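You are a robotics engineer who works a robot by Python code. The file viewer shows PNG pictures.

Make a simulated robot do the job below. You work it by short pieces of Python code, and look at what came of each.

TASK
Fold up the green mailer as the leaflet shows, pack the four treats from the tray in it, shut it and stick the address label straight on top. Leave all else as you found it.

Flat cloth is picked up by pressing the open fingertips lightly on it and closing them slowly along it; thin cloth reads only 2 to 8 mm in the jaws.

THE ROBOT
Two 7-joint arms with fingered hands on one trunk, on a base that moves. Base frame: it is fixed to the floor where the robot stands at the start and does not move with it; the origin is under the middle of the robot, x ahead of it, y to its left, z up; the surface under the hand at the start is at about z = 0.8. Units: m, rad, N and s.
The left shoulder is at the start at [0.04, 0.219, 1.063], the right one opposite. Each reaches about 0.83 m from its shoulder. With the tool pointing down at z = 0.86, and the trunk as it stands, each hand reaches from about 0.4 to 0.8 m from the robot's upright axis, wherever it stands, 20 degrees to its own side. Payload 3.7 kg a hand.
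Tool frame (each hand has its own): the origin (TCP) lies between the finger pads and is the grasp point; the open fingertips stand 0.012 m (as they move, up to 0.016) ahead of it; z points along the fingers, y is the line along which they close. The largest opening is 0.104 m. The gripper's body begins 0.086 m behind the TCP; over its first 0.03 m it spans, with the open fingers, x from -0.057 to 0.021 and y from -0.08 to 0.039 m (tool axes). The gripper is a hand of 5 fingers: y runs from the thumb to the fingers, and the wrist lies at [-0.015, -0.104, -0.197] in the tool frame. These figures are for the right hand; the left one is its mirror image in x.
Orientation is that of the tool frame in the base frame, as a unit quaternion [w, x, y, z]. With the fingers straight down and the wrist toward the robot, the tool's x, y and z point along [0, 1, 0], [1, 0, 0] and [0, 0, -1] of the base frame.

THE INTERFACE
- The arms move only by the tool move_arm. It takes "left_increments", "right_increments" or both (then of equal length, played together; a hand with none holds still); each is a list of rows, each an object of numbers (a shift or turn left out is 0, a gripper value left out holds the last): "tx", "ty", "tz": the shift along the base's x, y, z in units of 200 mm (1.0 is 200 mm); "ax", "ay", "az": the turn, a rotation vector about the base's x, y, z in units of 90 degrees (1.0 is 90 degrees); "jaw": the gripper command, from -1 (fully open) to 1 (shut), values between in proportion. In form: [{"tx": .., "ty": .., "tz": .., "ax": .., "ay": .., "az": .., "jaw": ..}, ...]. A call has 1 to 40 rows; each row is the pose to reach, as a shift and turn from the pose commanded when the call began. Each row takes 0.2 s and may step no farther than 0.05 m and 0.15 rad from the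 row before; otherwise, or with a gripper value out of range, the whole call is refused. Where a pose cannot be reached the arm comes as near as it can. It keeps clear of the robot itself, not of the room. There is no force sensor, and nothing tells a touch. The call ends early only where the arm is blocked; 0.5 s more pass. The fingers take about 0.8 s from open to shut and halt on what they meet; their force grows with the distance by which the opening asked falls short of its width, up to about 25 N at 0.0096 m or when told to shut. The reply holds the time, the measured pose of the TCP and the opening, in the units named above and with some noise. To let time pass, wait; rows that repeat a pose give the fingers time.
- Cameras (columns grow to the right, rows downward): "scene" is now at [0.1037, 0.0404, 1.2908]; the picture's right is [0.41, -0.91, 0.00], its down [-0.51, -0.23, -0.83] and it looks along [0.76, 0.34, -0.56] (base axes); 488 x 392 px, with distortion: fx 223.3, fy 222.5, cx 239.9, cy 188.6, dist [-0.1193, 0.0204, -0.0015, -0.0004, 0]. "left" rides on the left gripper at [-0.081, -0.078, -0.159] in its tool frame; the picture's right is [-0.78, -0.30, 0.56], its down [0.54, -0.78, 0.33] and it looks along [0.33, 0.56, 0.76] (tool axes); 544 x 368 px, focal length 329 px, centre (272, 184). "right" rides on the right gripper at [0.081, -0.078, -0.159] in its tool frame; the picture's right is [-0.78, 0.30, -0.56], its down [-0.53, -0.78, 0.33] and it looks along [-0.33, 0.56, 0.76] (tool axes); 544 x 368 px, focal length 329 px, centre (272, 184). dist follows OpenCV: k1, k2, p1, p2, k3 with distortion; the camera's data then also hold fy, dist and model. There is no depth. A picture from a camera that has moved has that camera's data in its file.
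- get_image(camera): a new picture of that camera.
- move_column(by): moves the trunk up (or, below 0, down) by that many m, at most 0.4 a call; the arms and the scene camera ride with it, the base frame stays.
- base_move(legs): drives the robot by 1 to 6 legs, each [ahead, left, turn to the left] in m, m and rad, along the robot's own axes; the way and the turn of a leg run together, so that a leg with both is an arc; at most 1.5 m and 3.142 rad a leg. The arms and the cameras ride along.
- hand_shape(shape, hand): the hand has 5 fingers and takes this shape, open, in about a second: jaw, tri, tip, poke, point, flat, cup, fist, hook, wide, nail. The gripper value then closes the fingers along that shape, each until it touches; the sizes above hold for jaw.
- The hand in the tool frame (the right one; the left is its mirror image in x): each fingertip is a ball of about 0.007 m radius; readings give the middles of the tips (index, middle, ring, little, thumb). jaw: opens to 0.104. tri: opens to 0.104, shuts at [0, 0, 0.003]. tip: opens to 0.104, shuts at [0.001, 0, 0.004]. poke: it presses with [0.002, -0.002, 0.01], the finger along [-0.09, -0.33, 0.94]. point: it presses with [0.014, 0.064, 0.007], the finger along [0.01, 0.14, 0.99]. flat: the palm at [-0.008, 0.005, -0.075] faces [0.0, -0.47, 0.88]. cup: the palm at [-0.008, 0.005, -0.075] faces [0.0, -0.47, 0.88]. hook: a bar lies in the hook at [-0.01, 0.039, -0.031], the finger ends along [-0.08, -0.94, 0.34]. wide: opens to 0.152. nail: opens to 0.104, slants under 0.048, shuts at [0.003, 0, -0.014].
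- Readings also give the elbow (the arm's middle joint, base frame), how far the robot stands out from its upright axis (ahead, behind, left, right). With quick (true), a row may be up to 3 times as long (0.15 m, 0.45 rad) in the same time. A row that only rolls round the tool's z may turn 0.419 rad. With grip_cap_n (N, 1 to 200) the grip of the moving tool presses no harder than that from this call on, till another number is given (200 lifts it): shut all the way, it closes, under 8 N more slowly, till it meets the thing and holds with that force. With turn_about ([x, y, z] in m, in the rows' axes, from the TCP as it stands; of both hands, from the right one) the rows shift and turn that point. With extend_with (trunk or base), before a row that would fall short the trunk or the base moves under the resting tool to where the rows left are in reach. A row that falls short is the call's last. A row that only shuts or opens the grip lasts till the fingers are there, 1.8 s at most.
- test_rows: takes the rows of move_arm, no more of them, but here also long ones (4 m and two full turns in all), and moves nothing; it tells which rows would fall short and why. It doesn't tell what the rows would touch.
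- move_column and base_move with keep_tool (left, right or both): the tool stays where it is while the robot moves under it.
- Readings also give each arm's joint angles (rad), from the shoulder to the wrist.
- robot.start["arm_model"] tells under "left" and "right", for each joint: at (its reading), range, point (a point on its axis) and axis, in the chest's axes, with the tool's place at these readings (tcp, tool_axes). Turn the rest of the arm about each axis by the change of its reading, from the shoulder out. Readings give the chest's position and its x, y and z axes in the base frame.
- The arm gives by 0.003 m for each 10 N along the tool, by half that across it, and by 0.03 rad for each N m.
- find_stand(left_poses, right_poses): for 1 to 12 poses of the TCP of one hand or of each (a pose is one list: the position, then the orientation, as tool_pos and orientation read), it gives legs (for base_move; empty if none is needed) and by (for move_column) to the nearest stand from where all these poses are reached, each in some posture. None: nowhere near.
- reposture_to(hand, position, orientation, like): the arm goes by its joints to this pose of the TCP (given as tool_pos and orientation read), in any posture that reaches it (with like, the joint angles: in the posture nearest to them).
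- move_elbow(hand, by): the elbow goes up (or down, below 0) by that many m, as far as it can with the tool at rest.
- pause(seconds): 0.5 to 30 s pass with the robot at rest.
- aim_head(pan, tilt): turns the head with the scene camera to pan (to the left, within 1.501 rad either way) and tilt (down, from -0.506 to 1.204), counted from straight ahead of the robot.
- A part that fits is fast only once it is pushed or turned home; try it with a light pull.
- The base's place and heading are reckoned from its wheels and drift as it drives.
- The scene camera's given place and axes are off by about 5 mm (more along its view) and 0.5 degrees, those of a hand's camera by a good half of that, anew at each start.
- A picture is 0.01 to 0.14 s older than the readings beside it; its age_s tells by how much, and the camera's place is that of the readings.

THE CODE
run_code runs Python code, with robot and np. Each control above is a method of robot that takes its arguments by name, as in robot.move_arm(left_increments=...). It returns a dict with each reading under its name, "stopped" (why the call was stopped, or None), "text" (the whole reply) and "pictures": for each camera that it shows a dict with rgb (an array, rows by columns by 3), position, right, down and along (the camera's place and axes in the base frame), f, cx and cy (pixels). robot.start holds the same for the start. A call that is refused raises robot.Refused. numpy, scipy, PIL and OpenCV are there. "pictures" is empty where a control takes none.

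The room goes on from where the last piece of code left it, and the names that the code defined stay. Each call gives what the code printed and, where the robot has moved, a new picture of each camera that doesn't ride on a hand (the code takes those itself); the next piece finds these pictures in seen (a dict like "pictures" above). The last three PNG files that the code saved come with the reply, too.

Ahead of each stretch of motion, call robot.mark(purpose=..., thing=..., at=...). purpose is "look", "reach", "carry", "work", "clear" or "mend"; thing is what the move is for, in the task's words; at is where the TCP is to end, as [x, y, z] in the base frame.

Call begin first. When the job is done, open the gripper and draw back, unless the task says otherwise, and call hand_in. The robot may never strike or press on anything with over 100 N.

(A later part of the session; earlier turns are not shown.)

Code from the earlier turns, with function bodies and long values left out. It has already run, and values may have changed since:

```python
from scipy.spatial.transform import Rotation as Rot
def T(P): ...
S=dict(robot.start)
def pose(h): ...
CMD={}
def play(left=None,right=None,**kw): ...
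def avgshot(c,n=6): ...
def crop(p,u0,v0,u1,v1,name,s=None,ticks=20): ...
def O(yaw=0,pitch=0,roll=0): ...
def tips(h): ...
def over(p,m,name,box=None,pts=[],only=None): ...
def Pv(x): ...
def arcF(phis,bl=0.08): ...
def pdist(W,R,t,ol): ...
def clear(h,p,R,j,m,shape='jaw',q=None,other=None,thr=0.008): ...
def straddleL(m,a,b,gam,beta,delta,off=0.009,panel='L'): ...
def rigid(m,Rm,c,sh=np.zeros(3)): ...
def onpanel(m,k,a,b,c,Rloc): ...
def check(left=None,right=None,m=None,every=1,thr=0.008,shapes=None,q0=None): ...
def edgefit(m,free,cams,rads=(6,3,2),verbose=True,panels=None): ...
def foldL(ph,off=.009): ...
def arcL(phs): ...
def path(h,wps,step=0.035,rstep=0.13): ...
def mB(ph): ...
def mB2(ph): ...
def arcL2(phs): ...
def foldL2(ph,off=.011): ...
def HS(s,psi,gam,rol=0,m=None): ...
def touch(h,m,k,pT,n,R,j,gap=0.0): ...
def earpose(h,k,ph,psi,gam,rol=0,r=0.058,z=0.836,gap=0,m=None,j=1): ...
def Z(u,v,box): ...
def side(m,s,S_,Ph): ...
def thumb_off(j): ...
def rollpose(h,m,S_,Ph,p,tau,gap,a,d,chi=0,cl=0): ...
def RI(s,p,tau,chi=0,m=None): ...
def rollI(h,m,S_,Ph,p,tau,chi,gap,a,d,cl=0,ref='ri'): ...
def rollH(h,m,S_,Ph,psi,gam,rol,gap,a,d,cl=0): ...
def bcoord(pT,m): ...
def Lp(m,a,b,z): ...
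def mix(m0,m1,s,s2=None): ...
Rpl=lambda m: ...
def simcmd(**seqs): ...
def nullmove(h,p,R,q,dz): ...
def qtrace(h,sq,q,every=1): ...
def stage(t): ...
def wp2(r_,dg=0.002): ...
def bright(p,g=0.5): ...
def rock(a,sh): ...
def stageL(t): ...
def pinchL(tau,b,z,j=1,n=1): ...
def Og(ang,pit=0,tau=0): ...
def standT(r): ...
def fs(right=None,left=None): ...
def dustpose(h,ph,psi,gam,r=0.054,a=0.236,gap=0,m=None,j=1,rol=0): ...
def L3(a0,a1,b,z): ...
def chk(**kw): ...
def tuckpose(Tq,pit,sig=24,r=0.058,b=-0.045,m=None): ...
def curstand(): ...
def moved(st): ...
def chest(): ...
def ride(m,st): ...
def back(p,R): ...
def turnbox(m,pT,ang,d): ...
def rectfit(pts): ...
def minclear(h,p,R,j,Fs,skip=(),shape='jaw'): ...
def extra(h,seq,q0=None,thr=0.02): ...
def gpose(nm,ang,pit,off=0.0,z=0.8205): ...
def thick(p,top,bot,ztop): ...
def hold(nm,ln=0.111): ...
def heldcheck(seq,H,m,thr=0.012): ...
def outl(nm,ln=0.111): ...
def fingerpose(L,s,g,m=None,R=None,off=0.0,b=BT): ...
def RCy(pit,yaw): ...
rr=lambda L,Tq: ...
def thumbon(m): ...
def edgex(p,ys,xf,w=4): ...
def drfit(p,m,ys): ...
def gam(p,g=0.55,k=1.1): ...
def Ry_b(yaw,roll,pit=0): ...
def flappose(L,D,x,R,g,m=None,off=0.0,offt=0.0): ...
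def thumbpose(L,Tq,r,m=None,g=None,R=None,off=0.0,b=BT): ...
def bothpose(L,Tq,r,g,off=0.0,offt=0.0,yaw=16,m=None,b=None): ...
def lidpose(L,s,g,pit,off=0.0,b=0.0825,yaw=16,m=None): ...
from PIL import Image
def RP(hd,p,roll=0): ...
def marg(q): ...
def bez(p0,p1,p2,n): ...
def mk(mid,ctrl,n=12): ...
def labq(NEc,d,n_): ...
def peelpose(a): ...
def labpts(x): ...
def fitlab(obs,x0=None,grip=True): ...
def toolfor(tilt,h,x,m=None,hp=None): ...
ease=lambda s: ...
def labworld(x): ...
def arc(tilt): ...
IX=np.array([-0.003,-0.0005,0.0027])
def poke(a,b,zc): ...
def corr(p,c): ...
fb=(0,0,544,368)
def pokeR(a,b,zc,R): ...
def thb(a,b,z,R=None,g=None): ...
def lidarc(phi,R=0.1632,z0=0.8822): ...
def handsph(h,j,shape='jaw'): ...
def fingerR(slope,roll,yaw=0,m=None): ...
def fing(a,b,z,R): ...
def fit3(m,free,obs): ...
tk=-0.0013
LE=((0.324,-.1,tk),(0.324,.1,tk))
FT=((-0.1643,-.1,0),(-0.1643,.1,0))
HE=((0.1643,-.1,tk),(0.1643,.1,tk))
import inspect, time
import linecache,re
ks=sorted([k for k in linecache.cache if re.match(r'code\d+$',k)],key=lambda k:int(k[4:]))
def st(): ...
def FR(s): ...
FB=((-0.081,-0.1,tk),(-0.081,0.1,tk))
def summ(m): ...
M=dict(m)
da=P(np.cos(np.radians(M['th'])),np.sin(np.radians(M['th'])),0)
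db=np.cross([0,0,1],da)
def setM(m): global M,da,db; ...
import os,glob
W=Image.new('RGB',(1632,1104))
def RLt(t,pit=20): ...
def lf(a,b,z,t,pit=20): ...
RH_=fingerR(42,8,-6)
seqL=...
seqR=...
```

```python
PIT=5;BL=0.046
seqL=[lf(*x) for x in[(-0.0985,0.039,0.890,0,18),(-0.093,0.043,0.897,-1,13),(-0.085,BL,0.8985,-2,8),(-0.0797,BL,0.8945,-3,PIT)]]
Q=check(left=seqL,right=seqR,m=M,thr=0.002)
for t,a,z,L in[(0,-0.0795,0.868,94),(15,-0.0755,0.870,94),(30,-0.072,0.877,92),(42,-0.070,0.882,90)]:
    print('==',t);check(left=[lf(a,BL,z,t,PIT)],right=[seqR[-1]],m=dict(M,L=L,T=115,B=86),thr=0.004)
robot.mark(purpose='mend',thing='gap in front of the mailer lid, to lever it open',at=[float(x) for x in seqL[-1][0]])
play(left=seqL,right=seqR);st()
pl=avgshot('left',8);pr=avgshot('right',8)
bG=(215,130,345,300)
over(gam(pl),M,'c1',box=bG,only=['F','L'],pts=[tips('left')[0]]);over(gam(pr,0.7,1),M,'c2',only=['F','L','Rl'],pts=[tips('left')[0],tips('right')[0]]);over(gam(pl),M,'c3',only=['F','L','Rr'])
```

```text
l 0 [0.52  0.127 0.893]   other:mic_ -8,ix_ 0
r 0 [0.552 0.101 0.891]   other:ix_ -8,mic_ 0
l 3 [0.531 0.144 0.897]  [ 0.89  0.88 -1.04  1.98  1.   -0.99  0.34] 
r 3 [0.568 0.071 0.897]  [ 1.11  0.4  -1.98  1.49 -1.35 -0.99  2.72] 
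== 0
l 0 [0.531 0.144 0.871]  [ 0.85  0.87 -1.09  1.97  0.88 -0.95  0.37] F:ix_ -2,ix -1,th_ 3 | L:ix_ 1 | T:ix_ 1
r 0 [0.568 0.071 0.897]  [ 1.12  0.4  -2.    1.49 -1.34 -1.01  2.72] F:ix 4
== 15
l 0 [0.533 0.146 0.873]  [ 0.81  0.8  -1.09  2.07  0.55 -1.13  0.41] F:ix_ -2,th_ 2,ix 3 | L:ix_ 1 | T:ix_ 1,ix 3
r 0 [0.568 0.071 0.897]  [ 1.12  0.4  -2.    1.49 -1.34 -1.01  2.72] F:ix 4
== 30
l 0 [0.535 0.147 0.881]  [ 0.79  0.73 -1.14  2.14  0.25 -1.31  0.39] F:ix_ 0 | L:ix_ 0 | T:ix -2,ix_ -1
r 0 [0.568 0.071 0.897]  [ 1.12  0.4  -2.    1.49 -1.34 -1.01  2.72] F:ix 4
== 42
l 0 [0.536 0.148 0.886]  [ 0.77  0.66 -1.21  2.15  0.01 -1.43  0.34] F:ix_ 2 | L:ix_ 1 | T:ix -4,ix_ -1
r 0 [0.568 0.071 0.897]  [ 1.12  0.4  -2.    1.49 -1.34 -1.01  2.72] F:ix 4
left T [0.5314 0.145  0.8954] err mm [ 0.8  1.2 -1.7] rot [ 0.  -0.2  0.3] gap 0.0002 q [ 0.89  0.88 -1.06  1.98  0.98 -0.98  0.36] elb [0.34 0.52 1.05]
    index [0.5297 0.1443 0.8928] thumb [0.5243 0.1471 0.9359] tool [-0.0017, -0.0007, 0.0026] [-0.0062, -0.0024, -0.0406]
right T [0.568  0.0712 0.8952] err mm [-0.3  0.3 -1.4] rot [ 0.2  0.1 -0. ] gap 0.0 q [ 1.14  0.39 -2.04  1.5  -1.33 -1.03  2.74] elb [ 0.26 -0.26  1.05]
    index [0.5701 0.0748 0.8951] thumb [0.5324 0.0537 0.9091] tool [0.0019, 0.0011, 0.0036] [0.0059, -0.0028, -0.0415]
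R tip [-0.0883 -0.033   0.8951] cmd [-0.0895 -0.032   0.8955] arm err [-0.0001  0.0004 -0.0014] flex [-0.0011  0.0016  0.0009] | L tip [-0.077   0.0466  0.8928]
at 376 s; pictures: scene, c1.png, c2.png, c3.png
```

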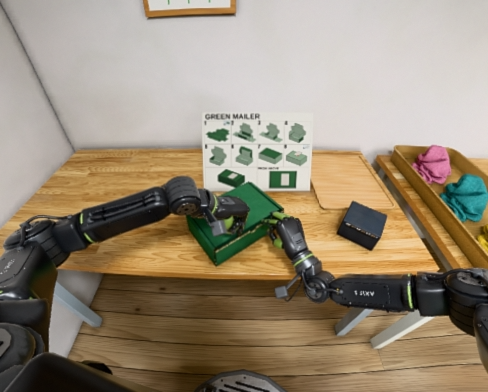

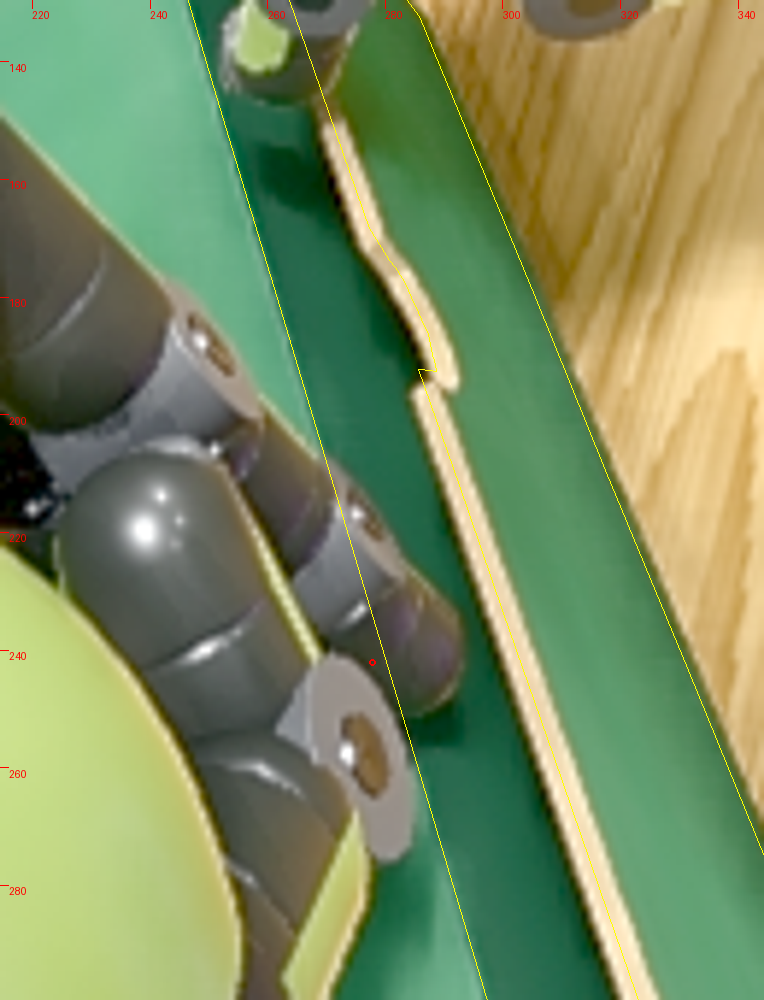

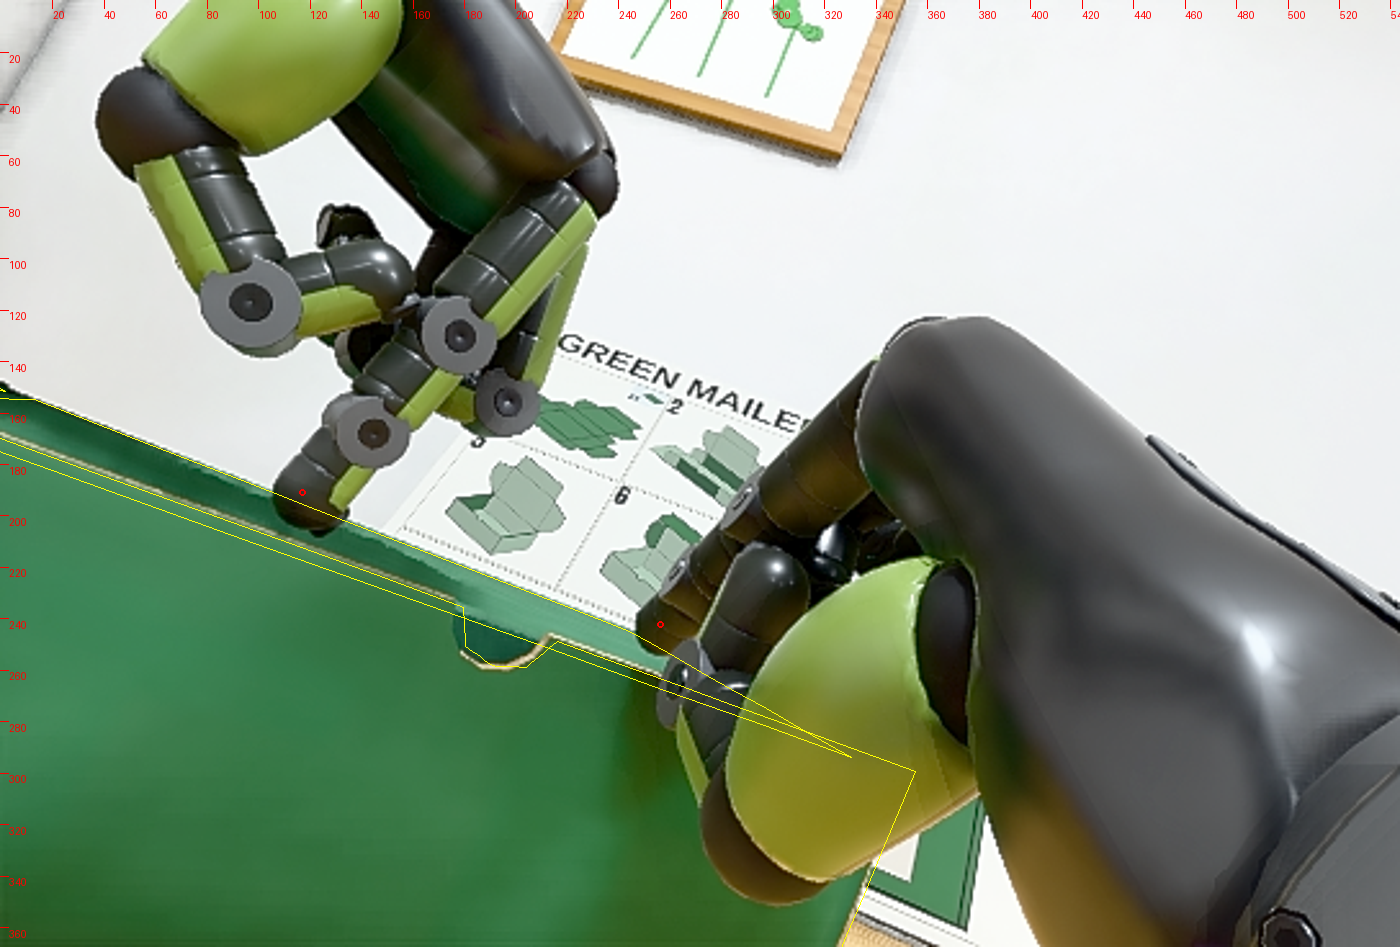

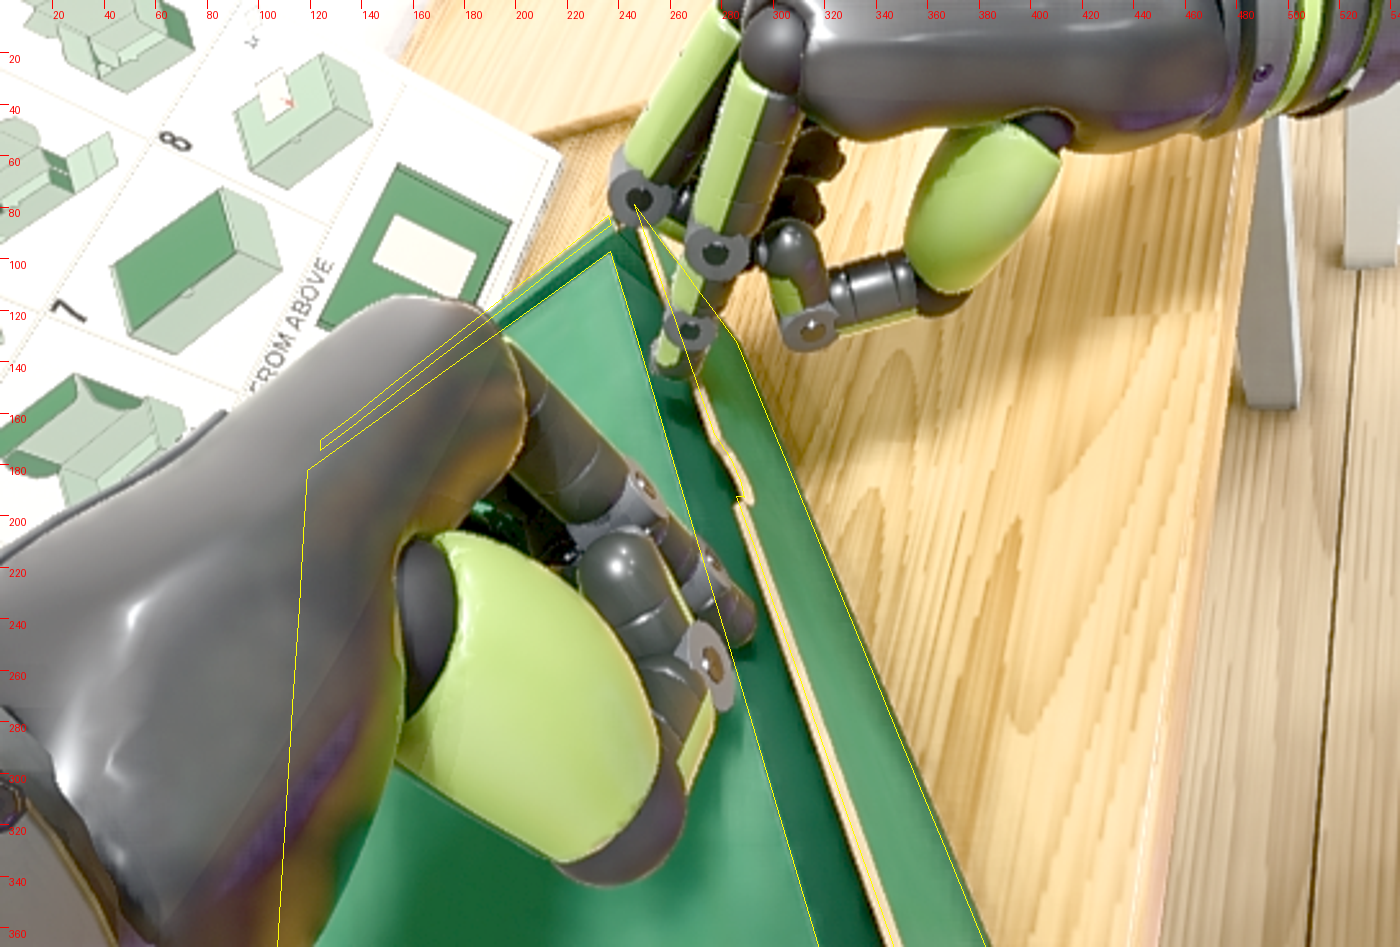

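```python
def sl():
    c=bcoord(T(CMD['left']['p']+CMD['left']['R']@IX),M);p,R=pose('left')
    rv=np.degrees(Rot.from_matrix(R@CMD['left']['R'].T).as_rotvec())
    print('L tip',bcoord(tips('left')[0],M).round(4),'cmd',c.round(4),'arm err',(bcoord(T(p),M)-bcoord(T(CMD['left']['p']),M)).round(4),'rot a,b',round(rv@da,2),round(rv@db,2),'flex',(np.array(S['left_fingertips'][0])-IX).round(4),'| R tip',bcoord(tips('right')[0],M).round(4))
seqL=[lf(a,BL,z,t,PIT) for a,z,t in[(-0.0815,0.892,-3),(-0.0817,0.886,-3),(-0.0817,0.879,-2),(-0.0815,0.872,0)]]
robot.mark(purpose='mend',thing='gap in front of the mailer lid, to lever it open',at=[float(x) for x in seqL[-1][0]])
play(left=seqL);sl()
pl=avgshot('left',8);pr=avgshot('right',8)
over(gam(pl),M,'c1',only=['F','L','Rr']);over(gam(pr,0.7,1),M,'c2',only=['F','L','Rl'],pts=[tips('left')[0],tips('right')[0]])
```

```text
left T [0.5296 0.1438 0.8738] err mm [ 0.6  1.1 -0.9] rot [-0.4 -0.2  0.3] gap 0.0002 q [ 0.85  0.86 -1.08  1.98  0.87 -0.96  0.39] elb [0.35 0.52 1.05]
    index [0.5279 0.142  0.8707] thumb [0.5209 0.1448 0.914 ] tool [-0.0025, 0.0, 0.0031] [-0.0062, -0.0024, -0.0406]
L tip [-0.0798  0.0459  0.8707] cmd [-0.0815  0.046   0.872 ] arm err [ 0.0012  0.0005 -0.0009] rot a,b -0.44 0.03 flex [0.0005 0.0005 0.0004] | R tip [-0.0881 -0.0327  0.8952]
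at 377 s; pictures: scene, c1.png, c2.png
```

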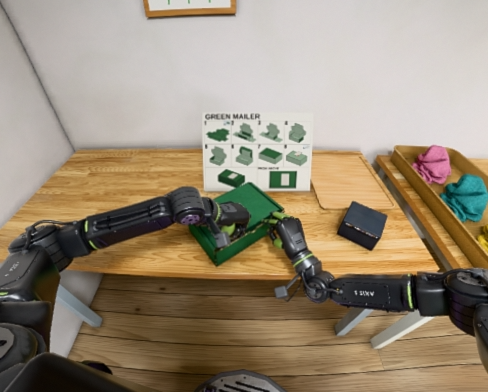

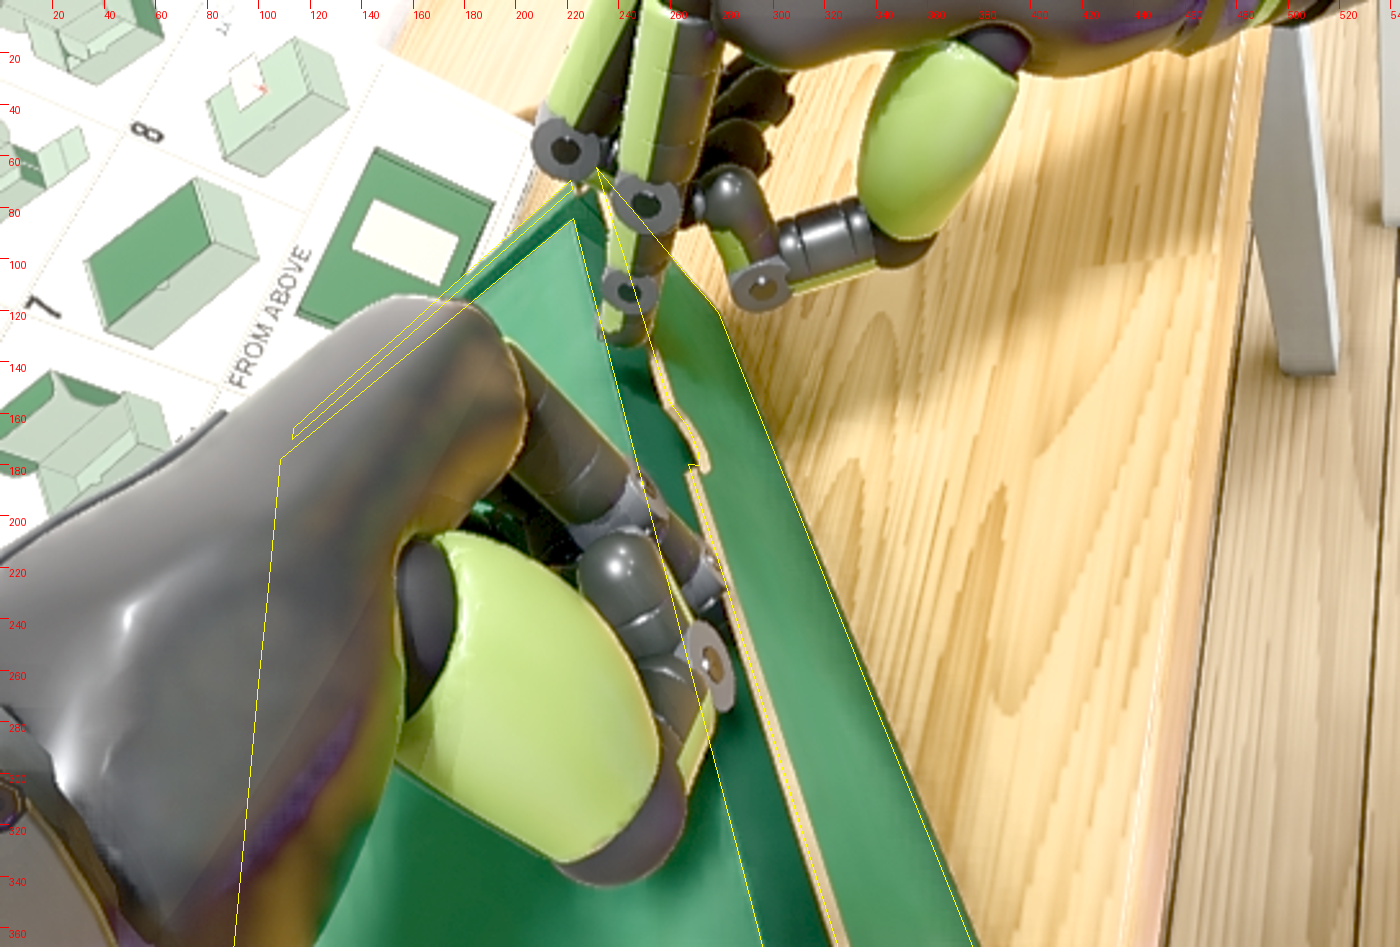

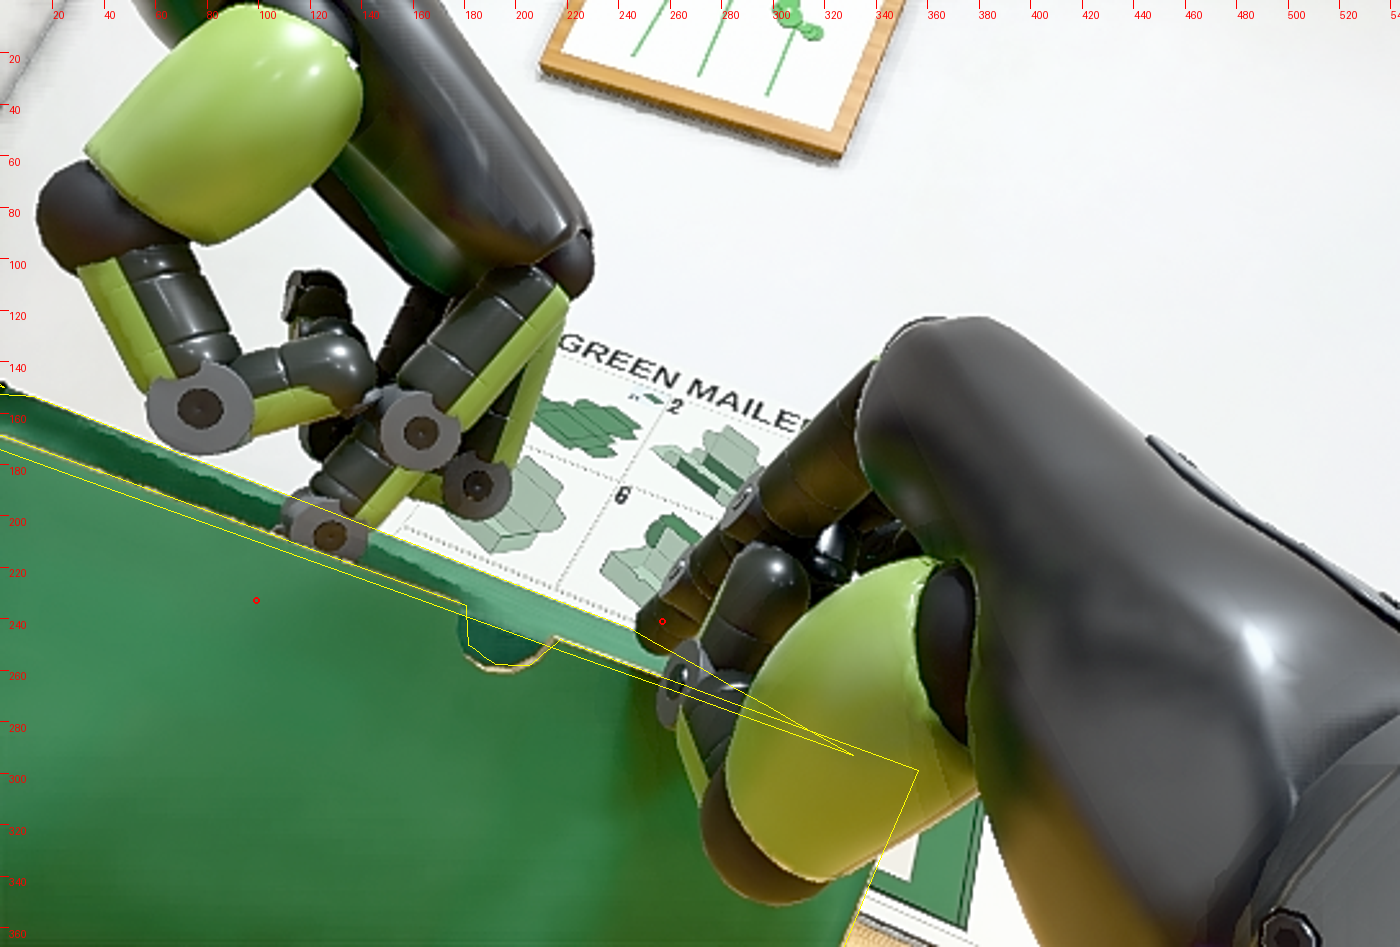

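```python
def lever(t,l=0.015,r=0.007,W=(-0.0872,0.8837),dz=0,dA=0):
    s=np.radians(85-t);return lf(W[0]+r*np.sin(s)+l*np.cos(s)-0.0017+dA,BL,W[1]+r*np.cos(s)-l*np.sin(s)+0.0013+dz,t,PIT)
seqL=[lever(t) for t in(2,9,16,23,30)]
seqR=[fing(a,-0.032,z,RH_) for a,z in[(-0.0903,0.891),(-0.091,0.8885),(-0.0915,0.8865)]]
robot.mark(purpose='mend',thing='lid of the mailer, levered open to look for the address label',at=[float(x) for x in seqL[-1][0]])
play(left=seqL,right=seqR);sl()
pl=avgshot('left',8);pr=avgshot('right',8)
over(gam(pl),M,'c1',only=['F','L','Rr']);over(gam(pr,0.7,1),M,'c2',only=['F','L','Rl'],pts=[tips('left')[0],tips('right')[0]])
```

```text
left T [0.5305 0.1455 0.8814] err mm [-2.6 -0.4  0.8] rot [-0.3  0.   0. ] gap 0.0002 q [ 0.85  0.73 -1.22  2.14  0.26 -1.31  0.45] elb [0.36 0.48 1.02]
    index [0.5307 0.1449 0.8773] thumb [0.5068 0.1345 0.9132] tool [-0.0022, 0.0003, 0.0035] [-0.0062, -0.0024, -0.0406]
right T [0.5658 0.0691 0.8878] err mm [-0.9 -0.6  0.2] rot [ 0.1  0.  -0.1] gap 0.0 q [ 1.13  0.39 -2.04  1.47 -1.34 -1.04  2.75] elb [ 0.26 -0.26  1.04]
    index [0.568  0.0727 0.8877] thumb [0.5303 0.0516 0.9017] tool [0.0019, 0.0011, 0.0036] [0.0059, -0.0028, -0.0415]
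L tip [-0.0758  0.0464  0.8773] cmd [-0.0746  0.046   0.8767] arm err [-0.0023  0.0013  0.0008] rot a,b -0.23 0.18 flex [0.0008 0.0008 0.0008] | R tip [-0.0913 -0.0334  0.8877]
at 379 s; pictures: scene, c1.png, c2.png
```

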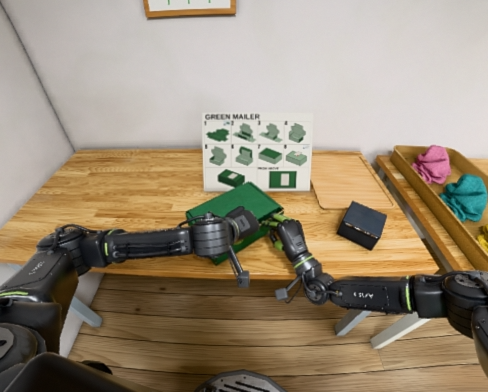

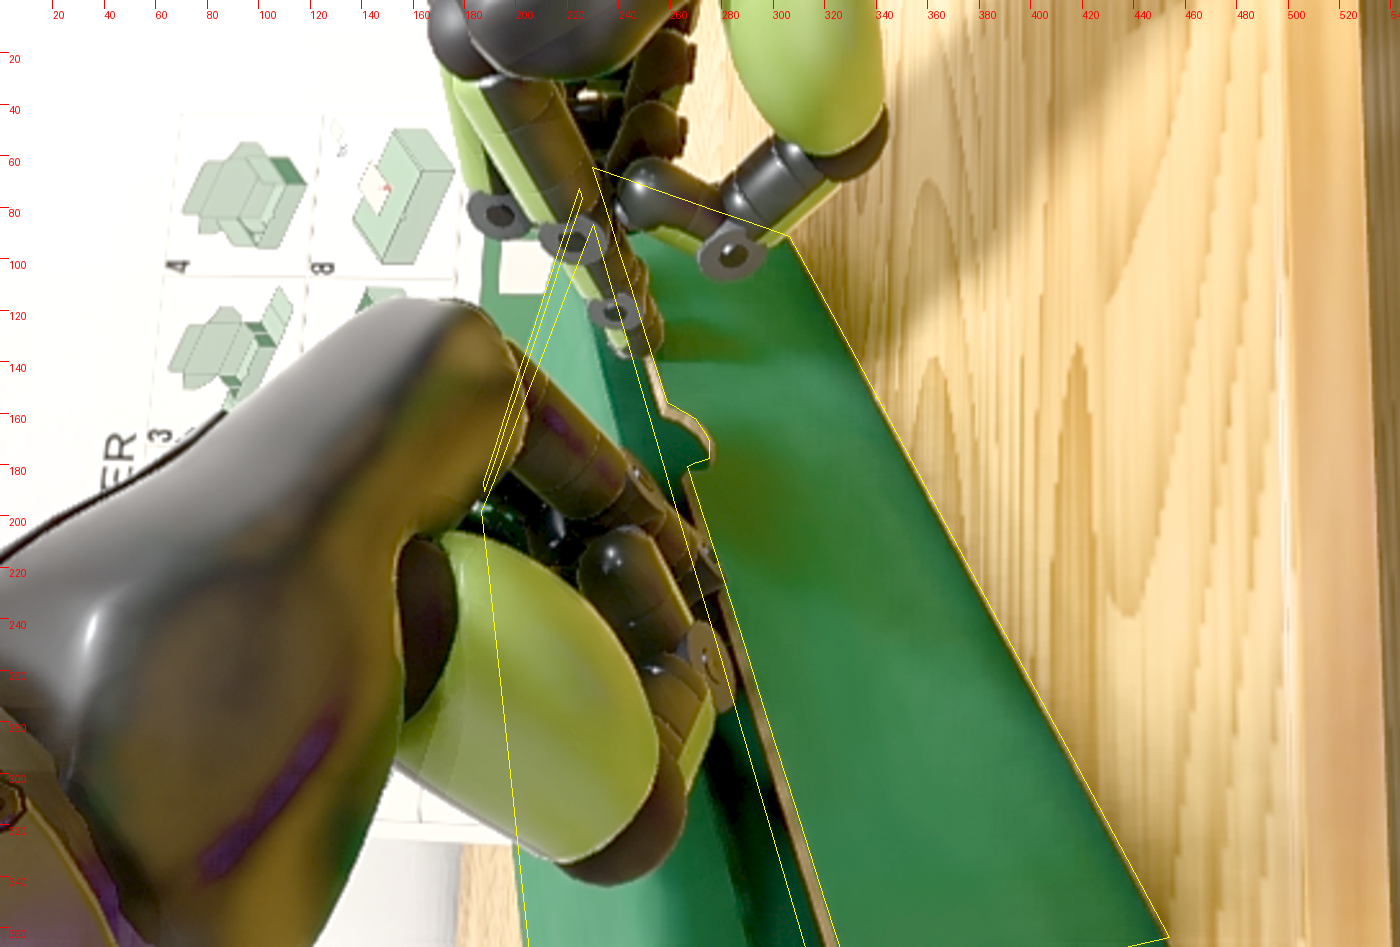

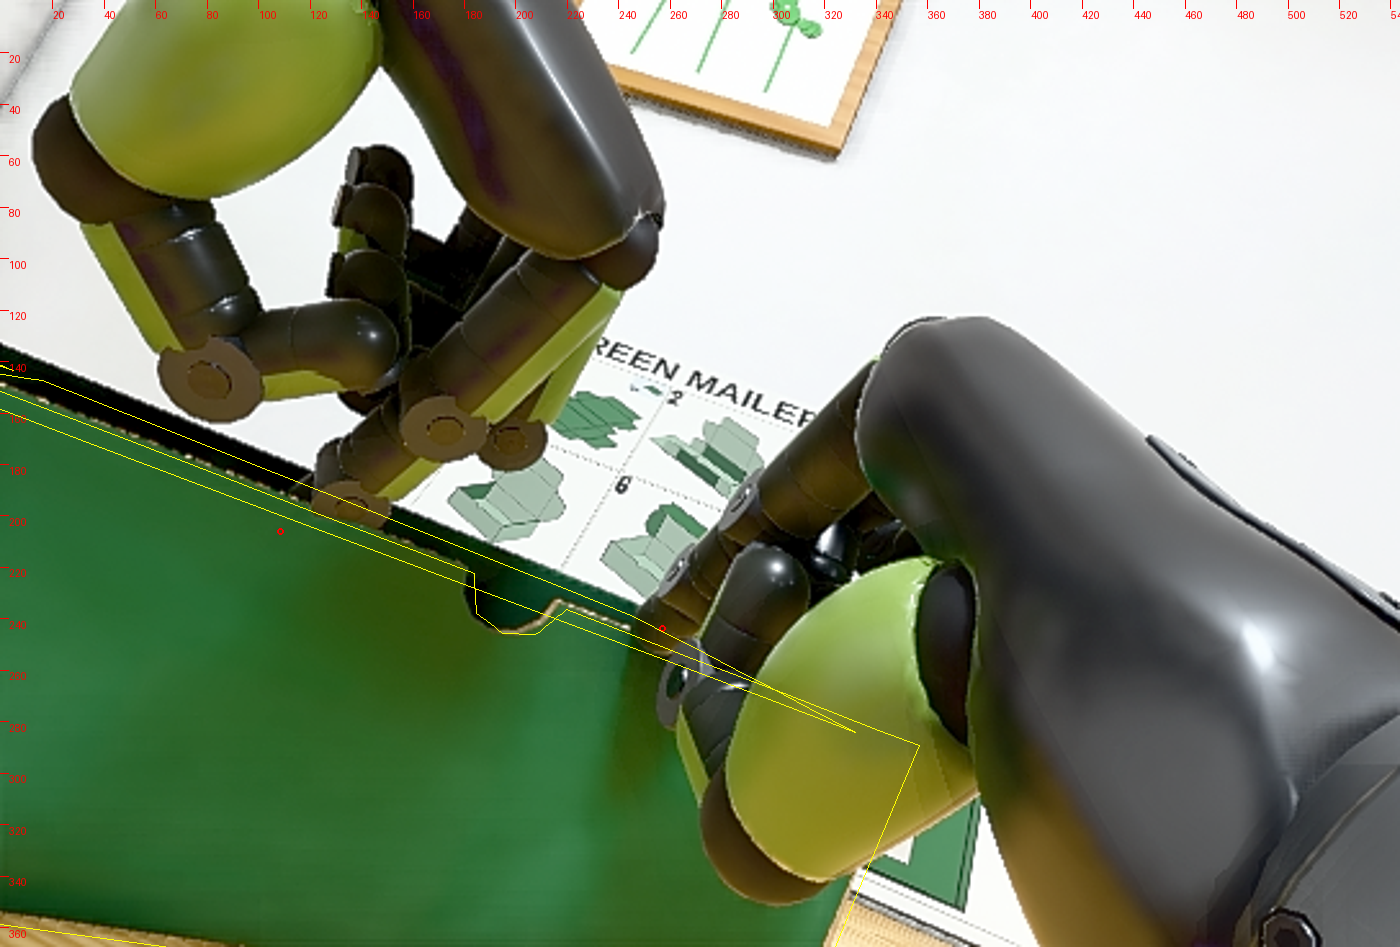

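```python
obs=[(pl,'L',*LE,Z(592,330,fb)),(pl,'L',*LE,Z(623,455,fb)),(pl,'L',*LE,Z(702,745,fb)),(pl,'L',*LE,Z(753,940,fb)),(pl,'L',*HE,Z(514,850,fb)),(pl,'L',*HE,Z(521,940,fb)),
(pl,'F',*FT,Z(652,380,fb)),(pl,'F',*FT,Z(830,940,fb)),(pl,'F',*FB,Z(800,252,fb)),(pl,'F',*FB,Z(1160,920,fb)),
(pr,'L',*LE,Z(0,343,fb)),(pr,'L',*LE,Z(620,598,fb)),(pr,'F',*FT,Z(10,386,fb)),(pr,'F',(-0.1643,-0.011,0),None,Z(557,601,fb)),(pr,'F',*FB,Z(30,925,fb)),(pr,'F',(-0.09,-0.1255,tk),(-0.16,-0.1255,tk),Z(845,890,fb))]
m=fit3(M,['u','v','z','th','B','L','F'],obs);summ(m)
crop(gam(pl,0.45,1.2),220,120,340,368,'c1')
```

```text
{'u': 0.618, 'v': 0.1585, 'z': 0.8015, 'th': 38.7016, 'B': 87.3995, 'L': 91.3836, 'F': 85.4541} [ 0.   0.7 -0.2 -0.1 -0.9 -0.1  0.2 -0.3 -1.4  0.5  0.2 -0.5  0.7 -0.5 -0.1  0.1 -1.1]
lid edge [-0.0736  0.      0.8906] wall [-0.0876 -0.      0.8846] hinge [ 0.0848 -0.      0.8859] R [-0.0927 -0.0357  0.8877] L [-0.0766  0.044   0.8773]
at 379 s; pictures: c1.png
```

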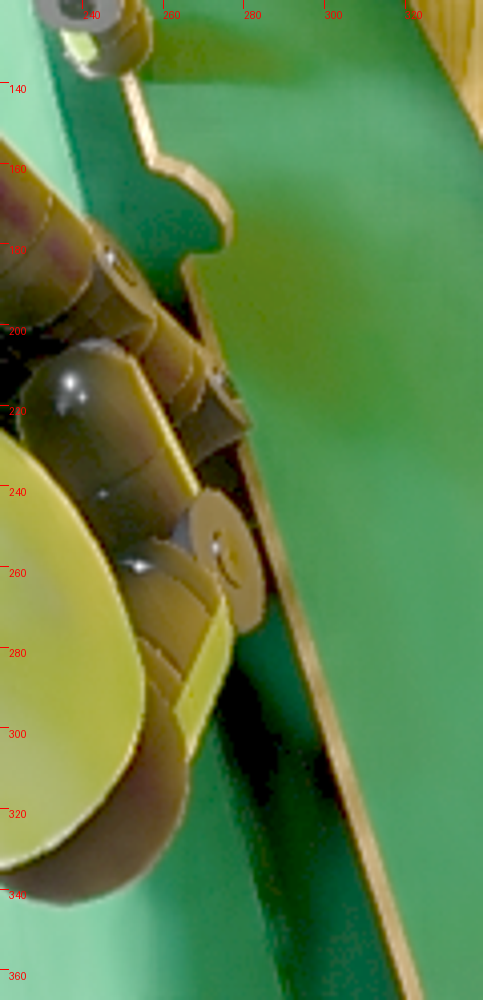

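```python
setM(dict(m,z=0.8007));sl()
c0=bcoord(T(CMD['left']['p']+CMD['left']['R']@IX),M);BL=float(c0[1]);HH=np.array([0.0848,0.885])
def arc(dphi,rad=0,t=30):
    v=np.array([c0[0],c0[2]])-HH;r=np.linalg.norm(v)+rad;an=np.arctan2(v[1],-v[0])+np.radians(dphi)
    return lf(HH[0]-r*np.cos(an),BL,HH[1]+r*np.sin(an),t,PIT)
seqR=[fing(a,-0.035,z,RH_) for a,z in[(-0.0925,0.8925),(-0.087,0.892),(-0.0865,0.8865),(-0.087,0.8835)]]
seqL=[arc(0)]*3+[arc(0.3,-0.0005),arc(2,-0.001),arc(5,-0.0012),arc(9,-0.0012),arc(14,-0.0012)]
Q=check(left=seqL,right=seqR,m=None,thr=0.002)
robot.mark(purpose='mend',thing='lid of the mailer, lifted to look for the address label',at=[float(x) for x in arc(40)[0]])
play(left=seqL,right=seqR);sl()
pl=avgshot('left',4);pr=avgshot('right',4)
mm=dict(M,L=M['L']-14,T=108)
over(gam(pl),mm,'c1',only=['F','L','Rr','T']);over(gam(pr,0.7,1),mm,'c2',only=['F','L','Rl','T'],pts=[tips('left')[0],tips('right')[0]])
```

```text
L tip [-0.0766  0.044   0.8773] cmd [-0.0754  0.0436  0.8767] arm err [-0.0022  0.0013  0.0008] rot a,b -0.22 0.18 flex [0.0008 0.0008 0.0008] | R tip [-0.0927 -0.0357  0.8877]
r 3 [0.572 0.073 0.885]  [ 1.09  0.37 -1.99  1.43 -1.38 -1.    2.76] 
l 7 [0.536 0.148 0.919]  [ 0.93  0.74 -1.18  2.18  0.36 -1.38  0.43] 
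left T [0.5352 0.1483 0.9197] err mm [-0.9 -0.   0.3] rot [ 0.1 -0.1 -0.3] gap 0.0002 q [ 0.93  0.74 -1.19  2.18  0.36 -1.38  0.43] elb [0.37 0.48 1.04]
    index [0.5395 0.1451 0.9162] thumb [0.5115 0.1371 0.9514] tool [-0.0006, 0.0049, 0.0041] [-0.0062, -0.0024, -0.0406]
right T [0.5737 0.0727 0.8869] err mm [ 2.  -0.1  2.3] rot [ 0.3 -0.2 -0. ] gap 0.0 q [ 1.12  0.37 -2.03  1.43 -1.36 -1.04  2.77] elb [ 0.27 -0.25  1.04]
    index [0.5771 0.0773 0.8895] thumb [0.5381 0.0551 0.9006] tool [0.0024, 0.0041, 0.0041] [0.0059, -0.0028, -0.0415]
L tip [-0.0696  0.0386  0.9162] cmd [-0.0714  0.0436  0.9155] arm err [-0.0007  0.0006  0.0003] rot a,b -0.01 -0.1 flex [0.0024 0.0054 0.0014] | R tip [-0.0827 -0.0378  0.8895]
at 381 s; pictures: scene, c1.png, c2.png
```

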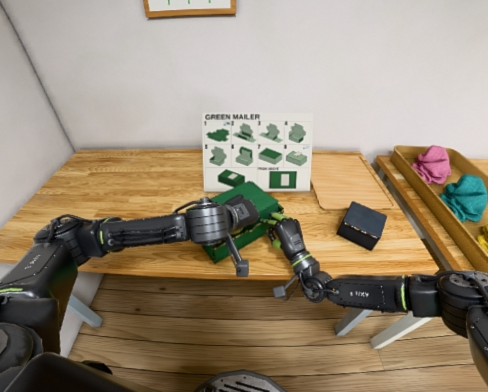

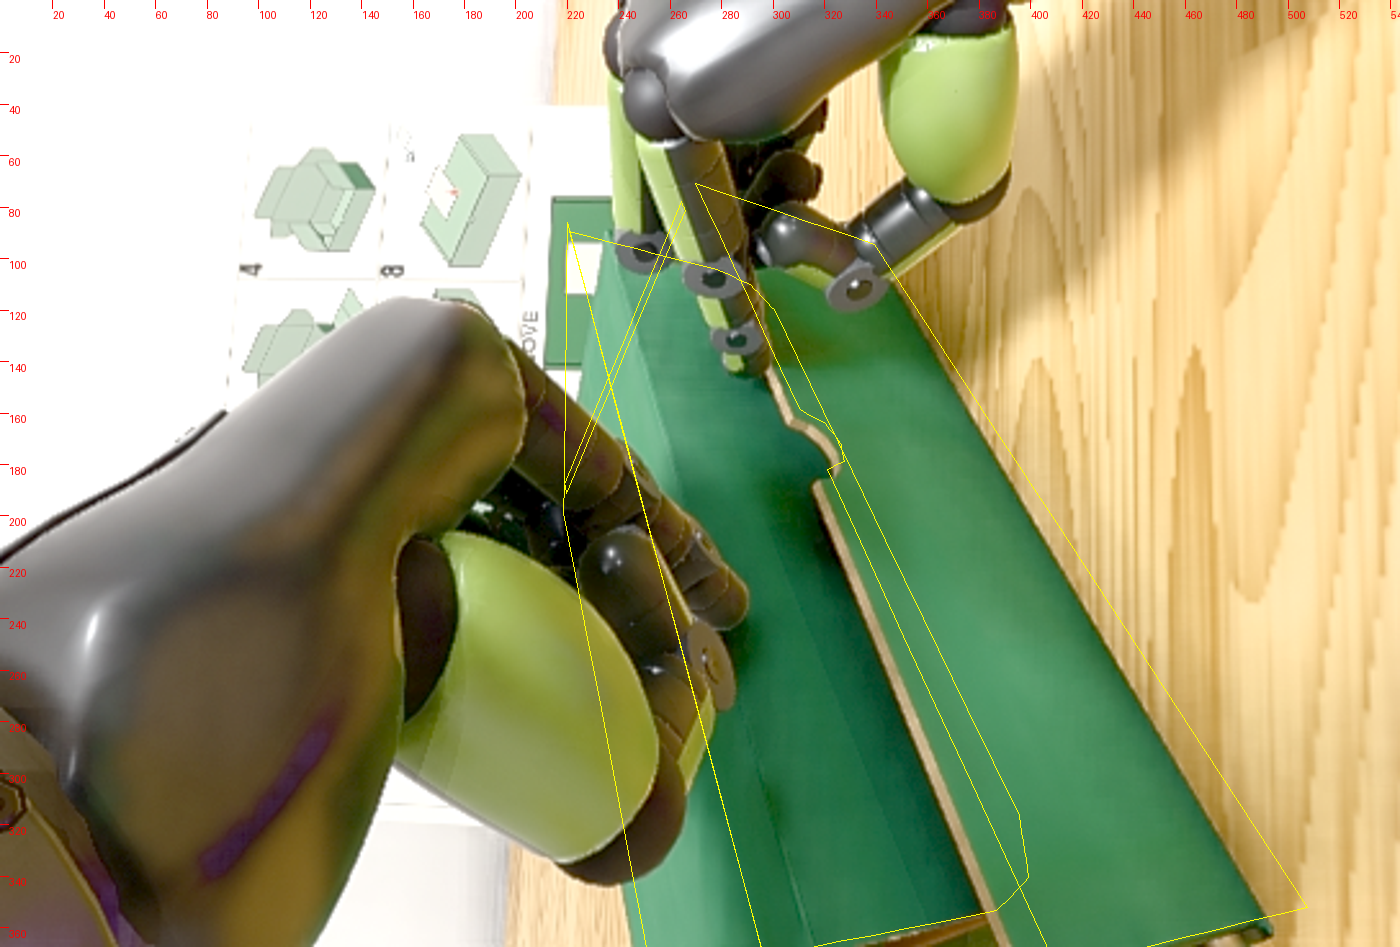

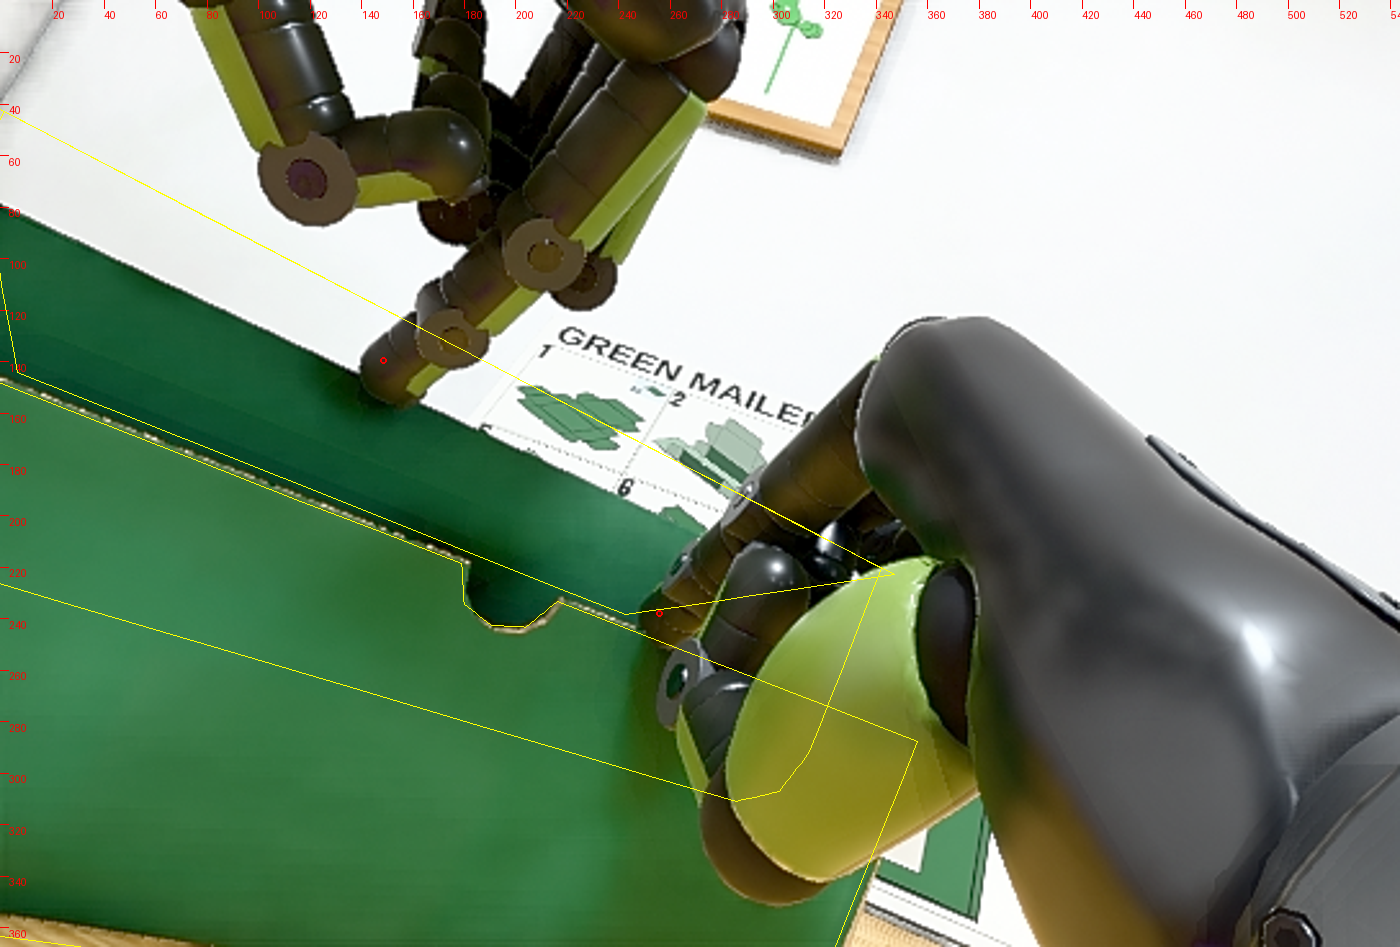

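```python
pl=avgshot('left',10);pr=avgshot('right',10)
obs=[(pl,'L',*LE,Z(612,262,fb)),(pl,'L',*LE,Z(682,505,fb)),(pl,'L',*LE,Z(772,810,fb)),(pl,'L',*LE,Z(812,945,fb)),(pl,'L',*HE,Z(625,895,fb)),(pl,'L',*HE,Z(635,942,fb)),
(pl,'F',*FT,Z(775,390,fb)),(pl,'F',*FT,Z(1000,940,fb)),(pl,'F',*FB,Z(905,292,fb)),(pl,'F',*FB,Z(1262,920,fb)),
(pr,'L',*LE,Z(0,204,fb)),(pr,'L',*LE,Z(690,528,fb)),(pr,'F',*FT,Z(10,383,fb)),(pr,'F',(-0.1643,-0.011,0),None,Z(560,600,fb)),(pr,'F',*FB,Z(30,917,fb)),(pr,'F',(-0.09,-0.1255,tk),(-0.16,-0.1255,tk),Z(860,905,fb))]
m=fit3(M,['u','v','z','th','B','L','F'],obs);summ(m)
crop(gam(pl,0.45,1.2),220,200,420,368,'c1');over(gam(pl),dict(m,T=90),'c2',only=['F','L','Rr','T']);ps=avgshot('scene',6);over(ps,dict(m,T=90),'c3',box=(170,160,310,280),only=['F','L','Rr','Rl','B'])
```

```text
{'u': 0.6271, 'v': 0.1578, 'z': 0.8008, 'th': 36.5706, 'B': 87.4734, 'L': 82.9737, 'F': 84.9629} [ 1.7  1.1 -0.4 -1.  -0.9 -1.6  0.4 -0.5 -1.4  1.4 -0.6 -0.2  0.7  0.   0.5  0.1  0.4]
lid edge [-0.0714  0.      0.9128] wall [-0.0883  0.      0.8838] hinge [0.0847 0.     0.8852] R [-0.0881 -0.0349  0.8895] L [-0.0779  0.042   0.9162]
at 381 s; pictures: c1.png, c2.png, c3.png
```

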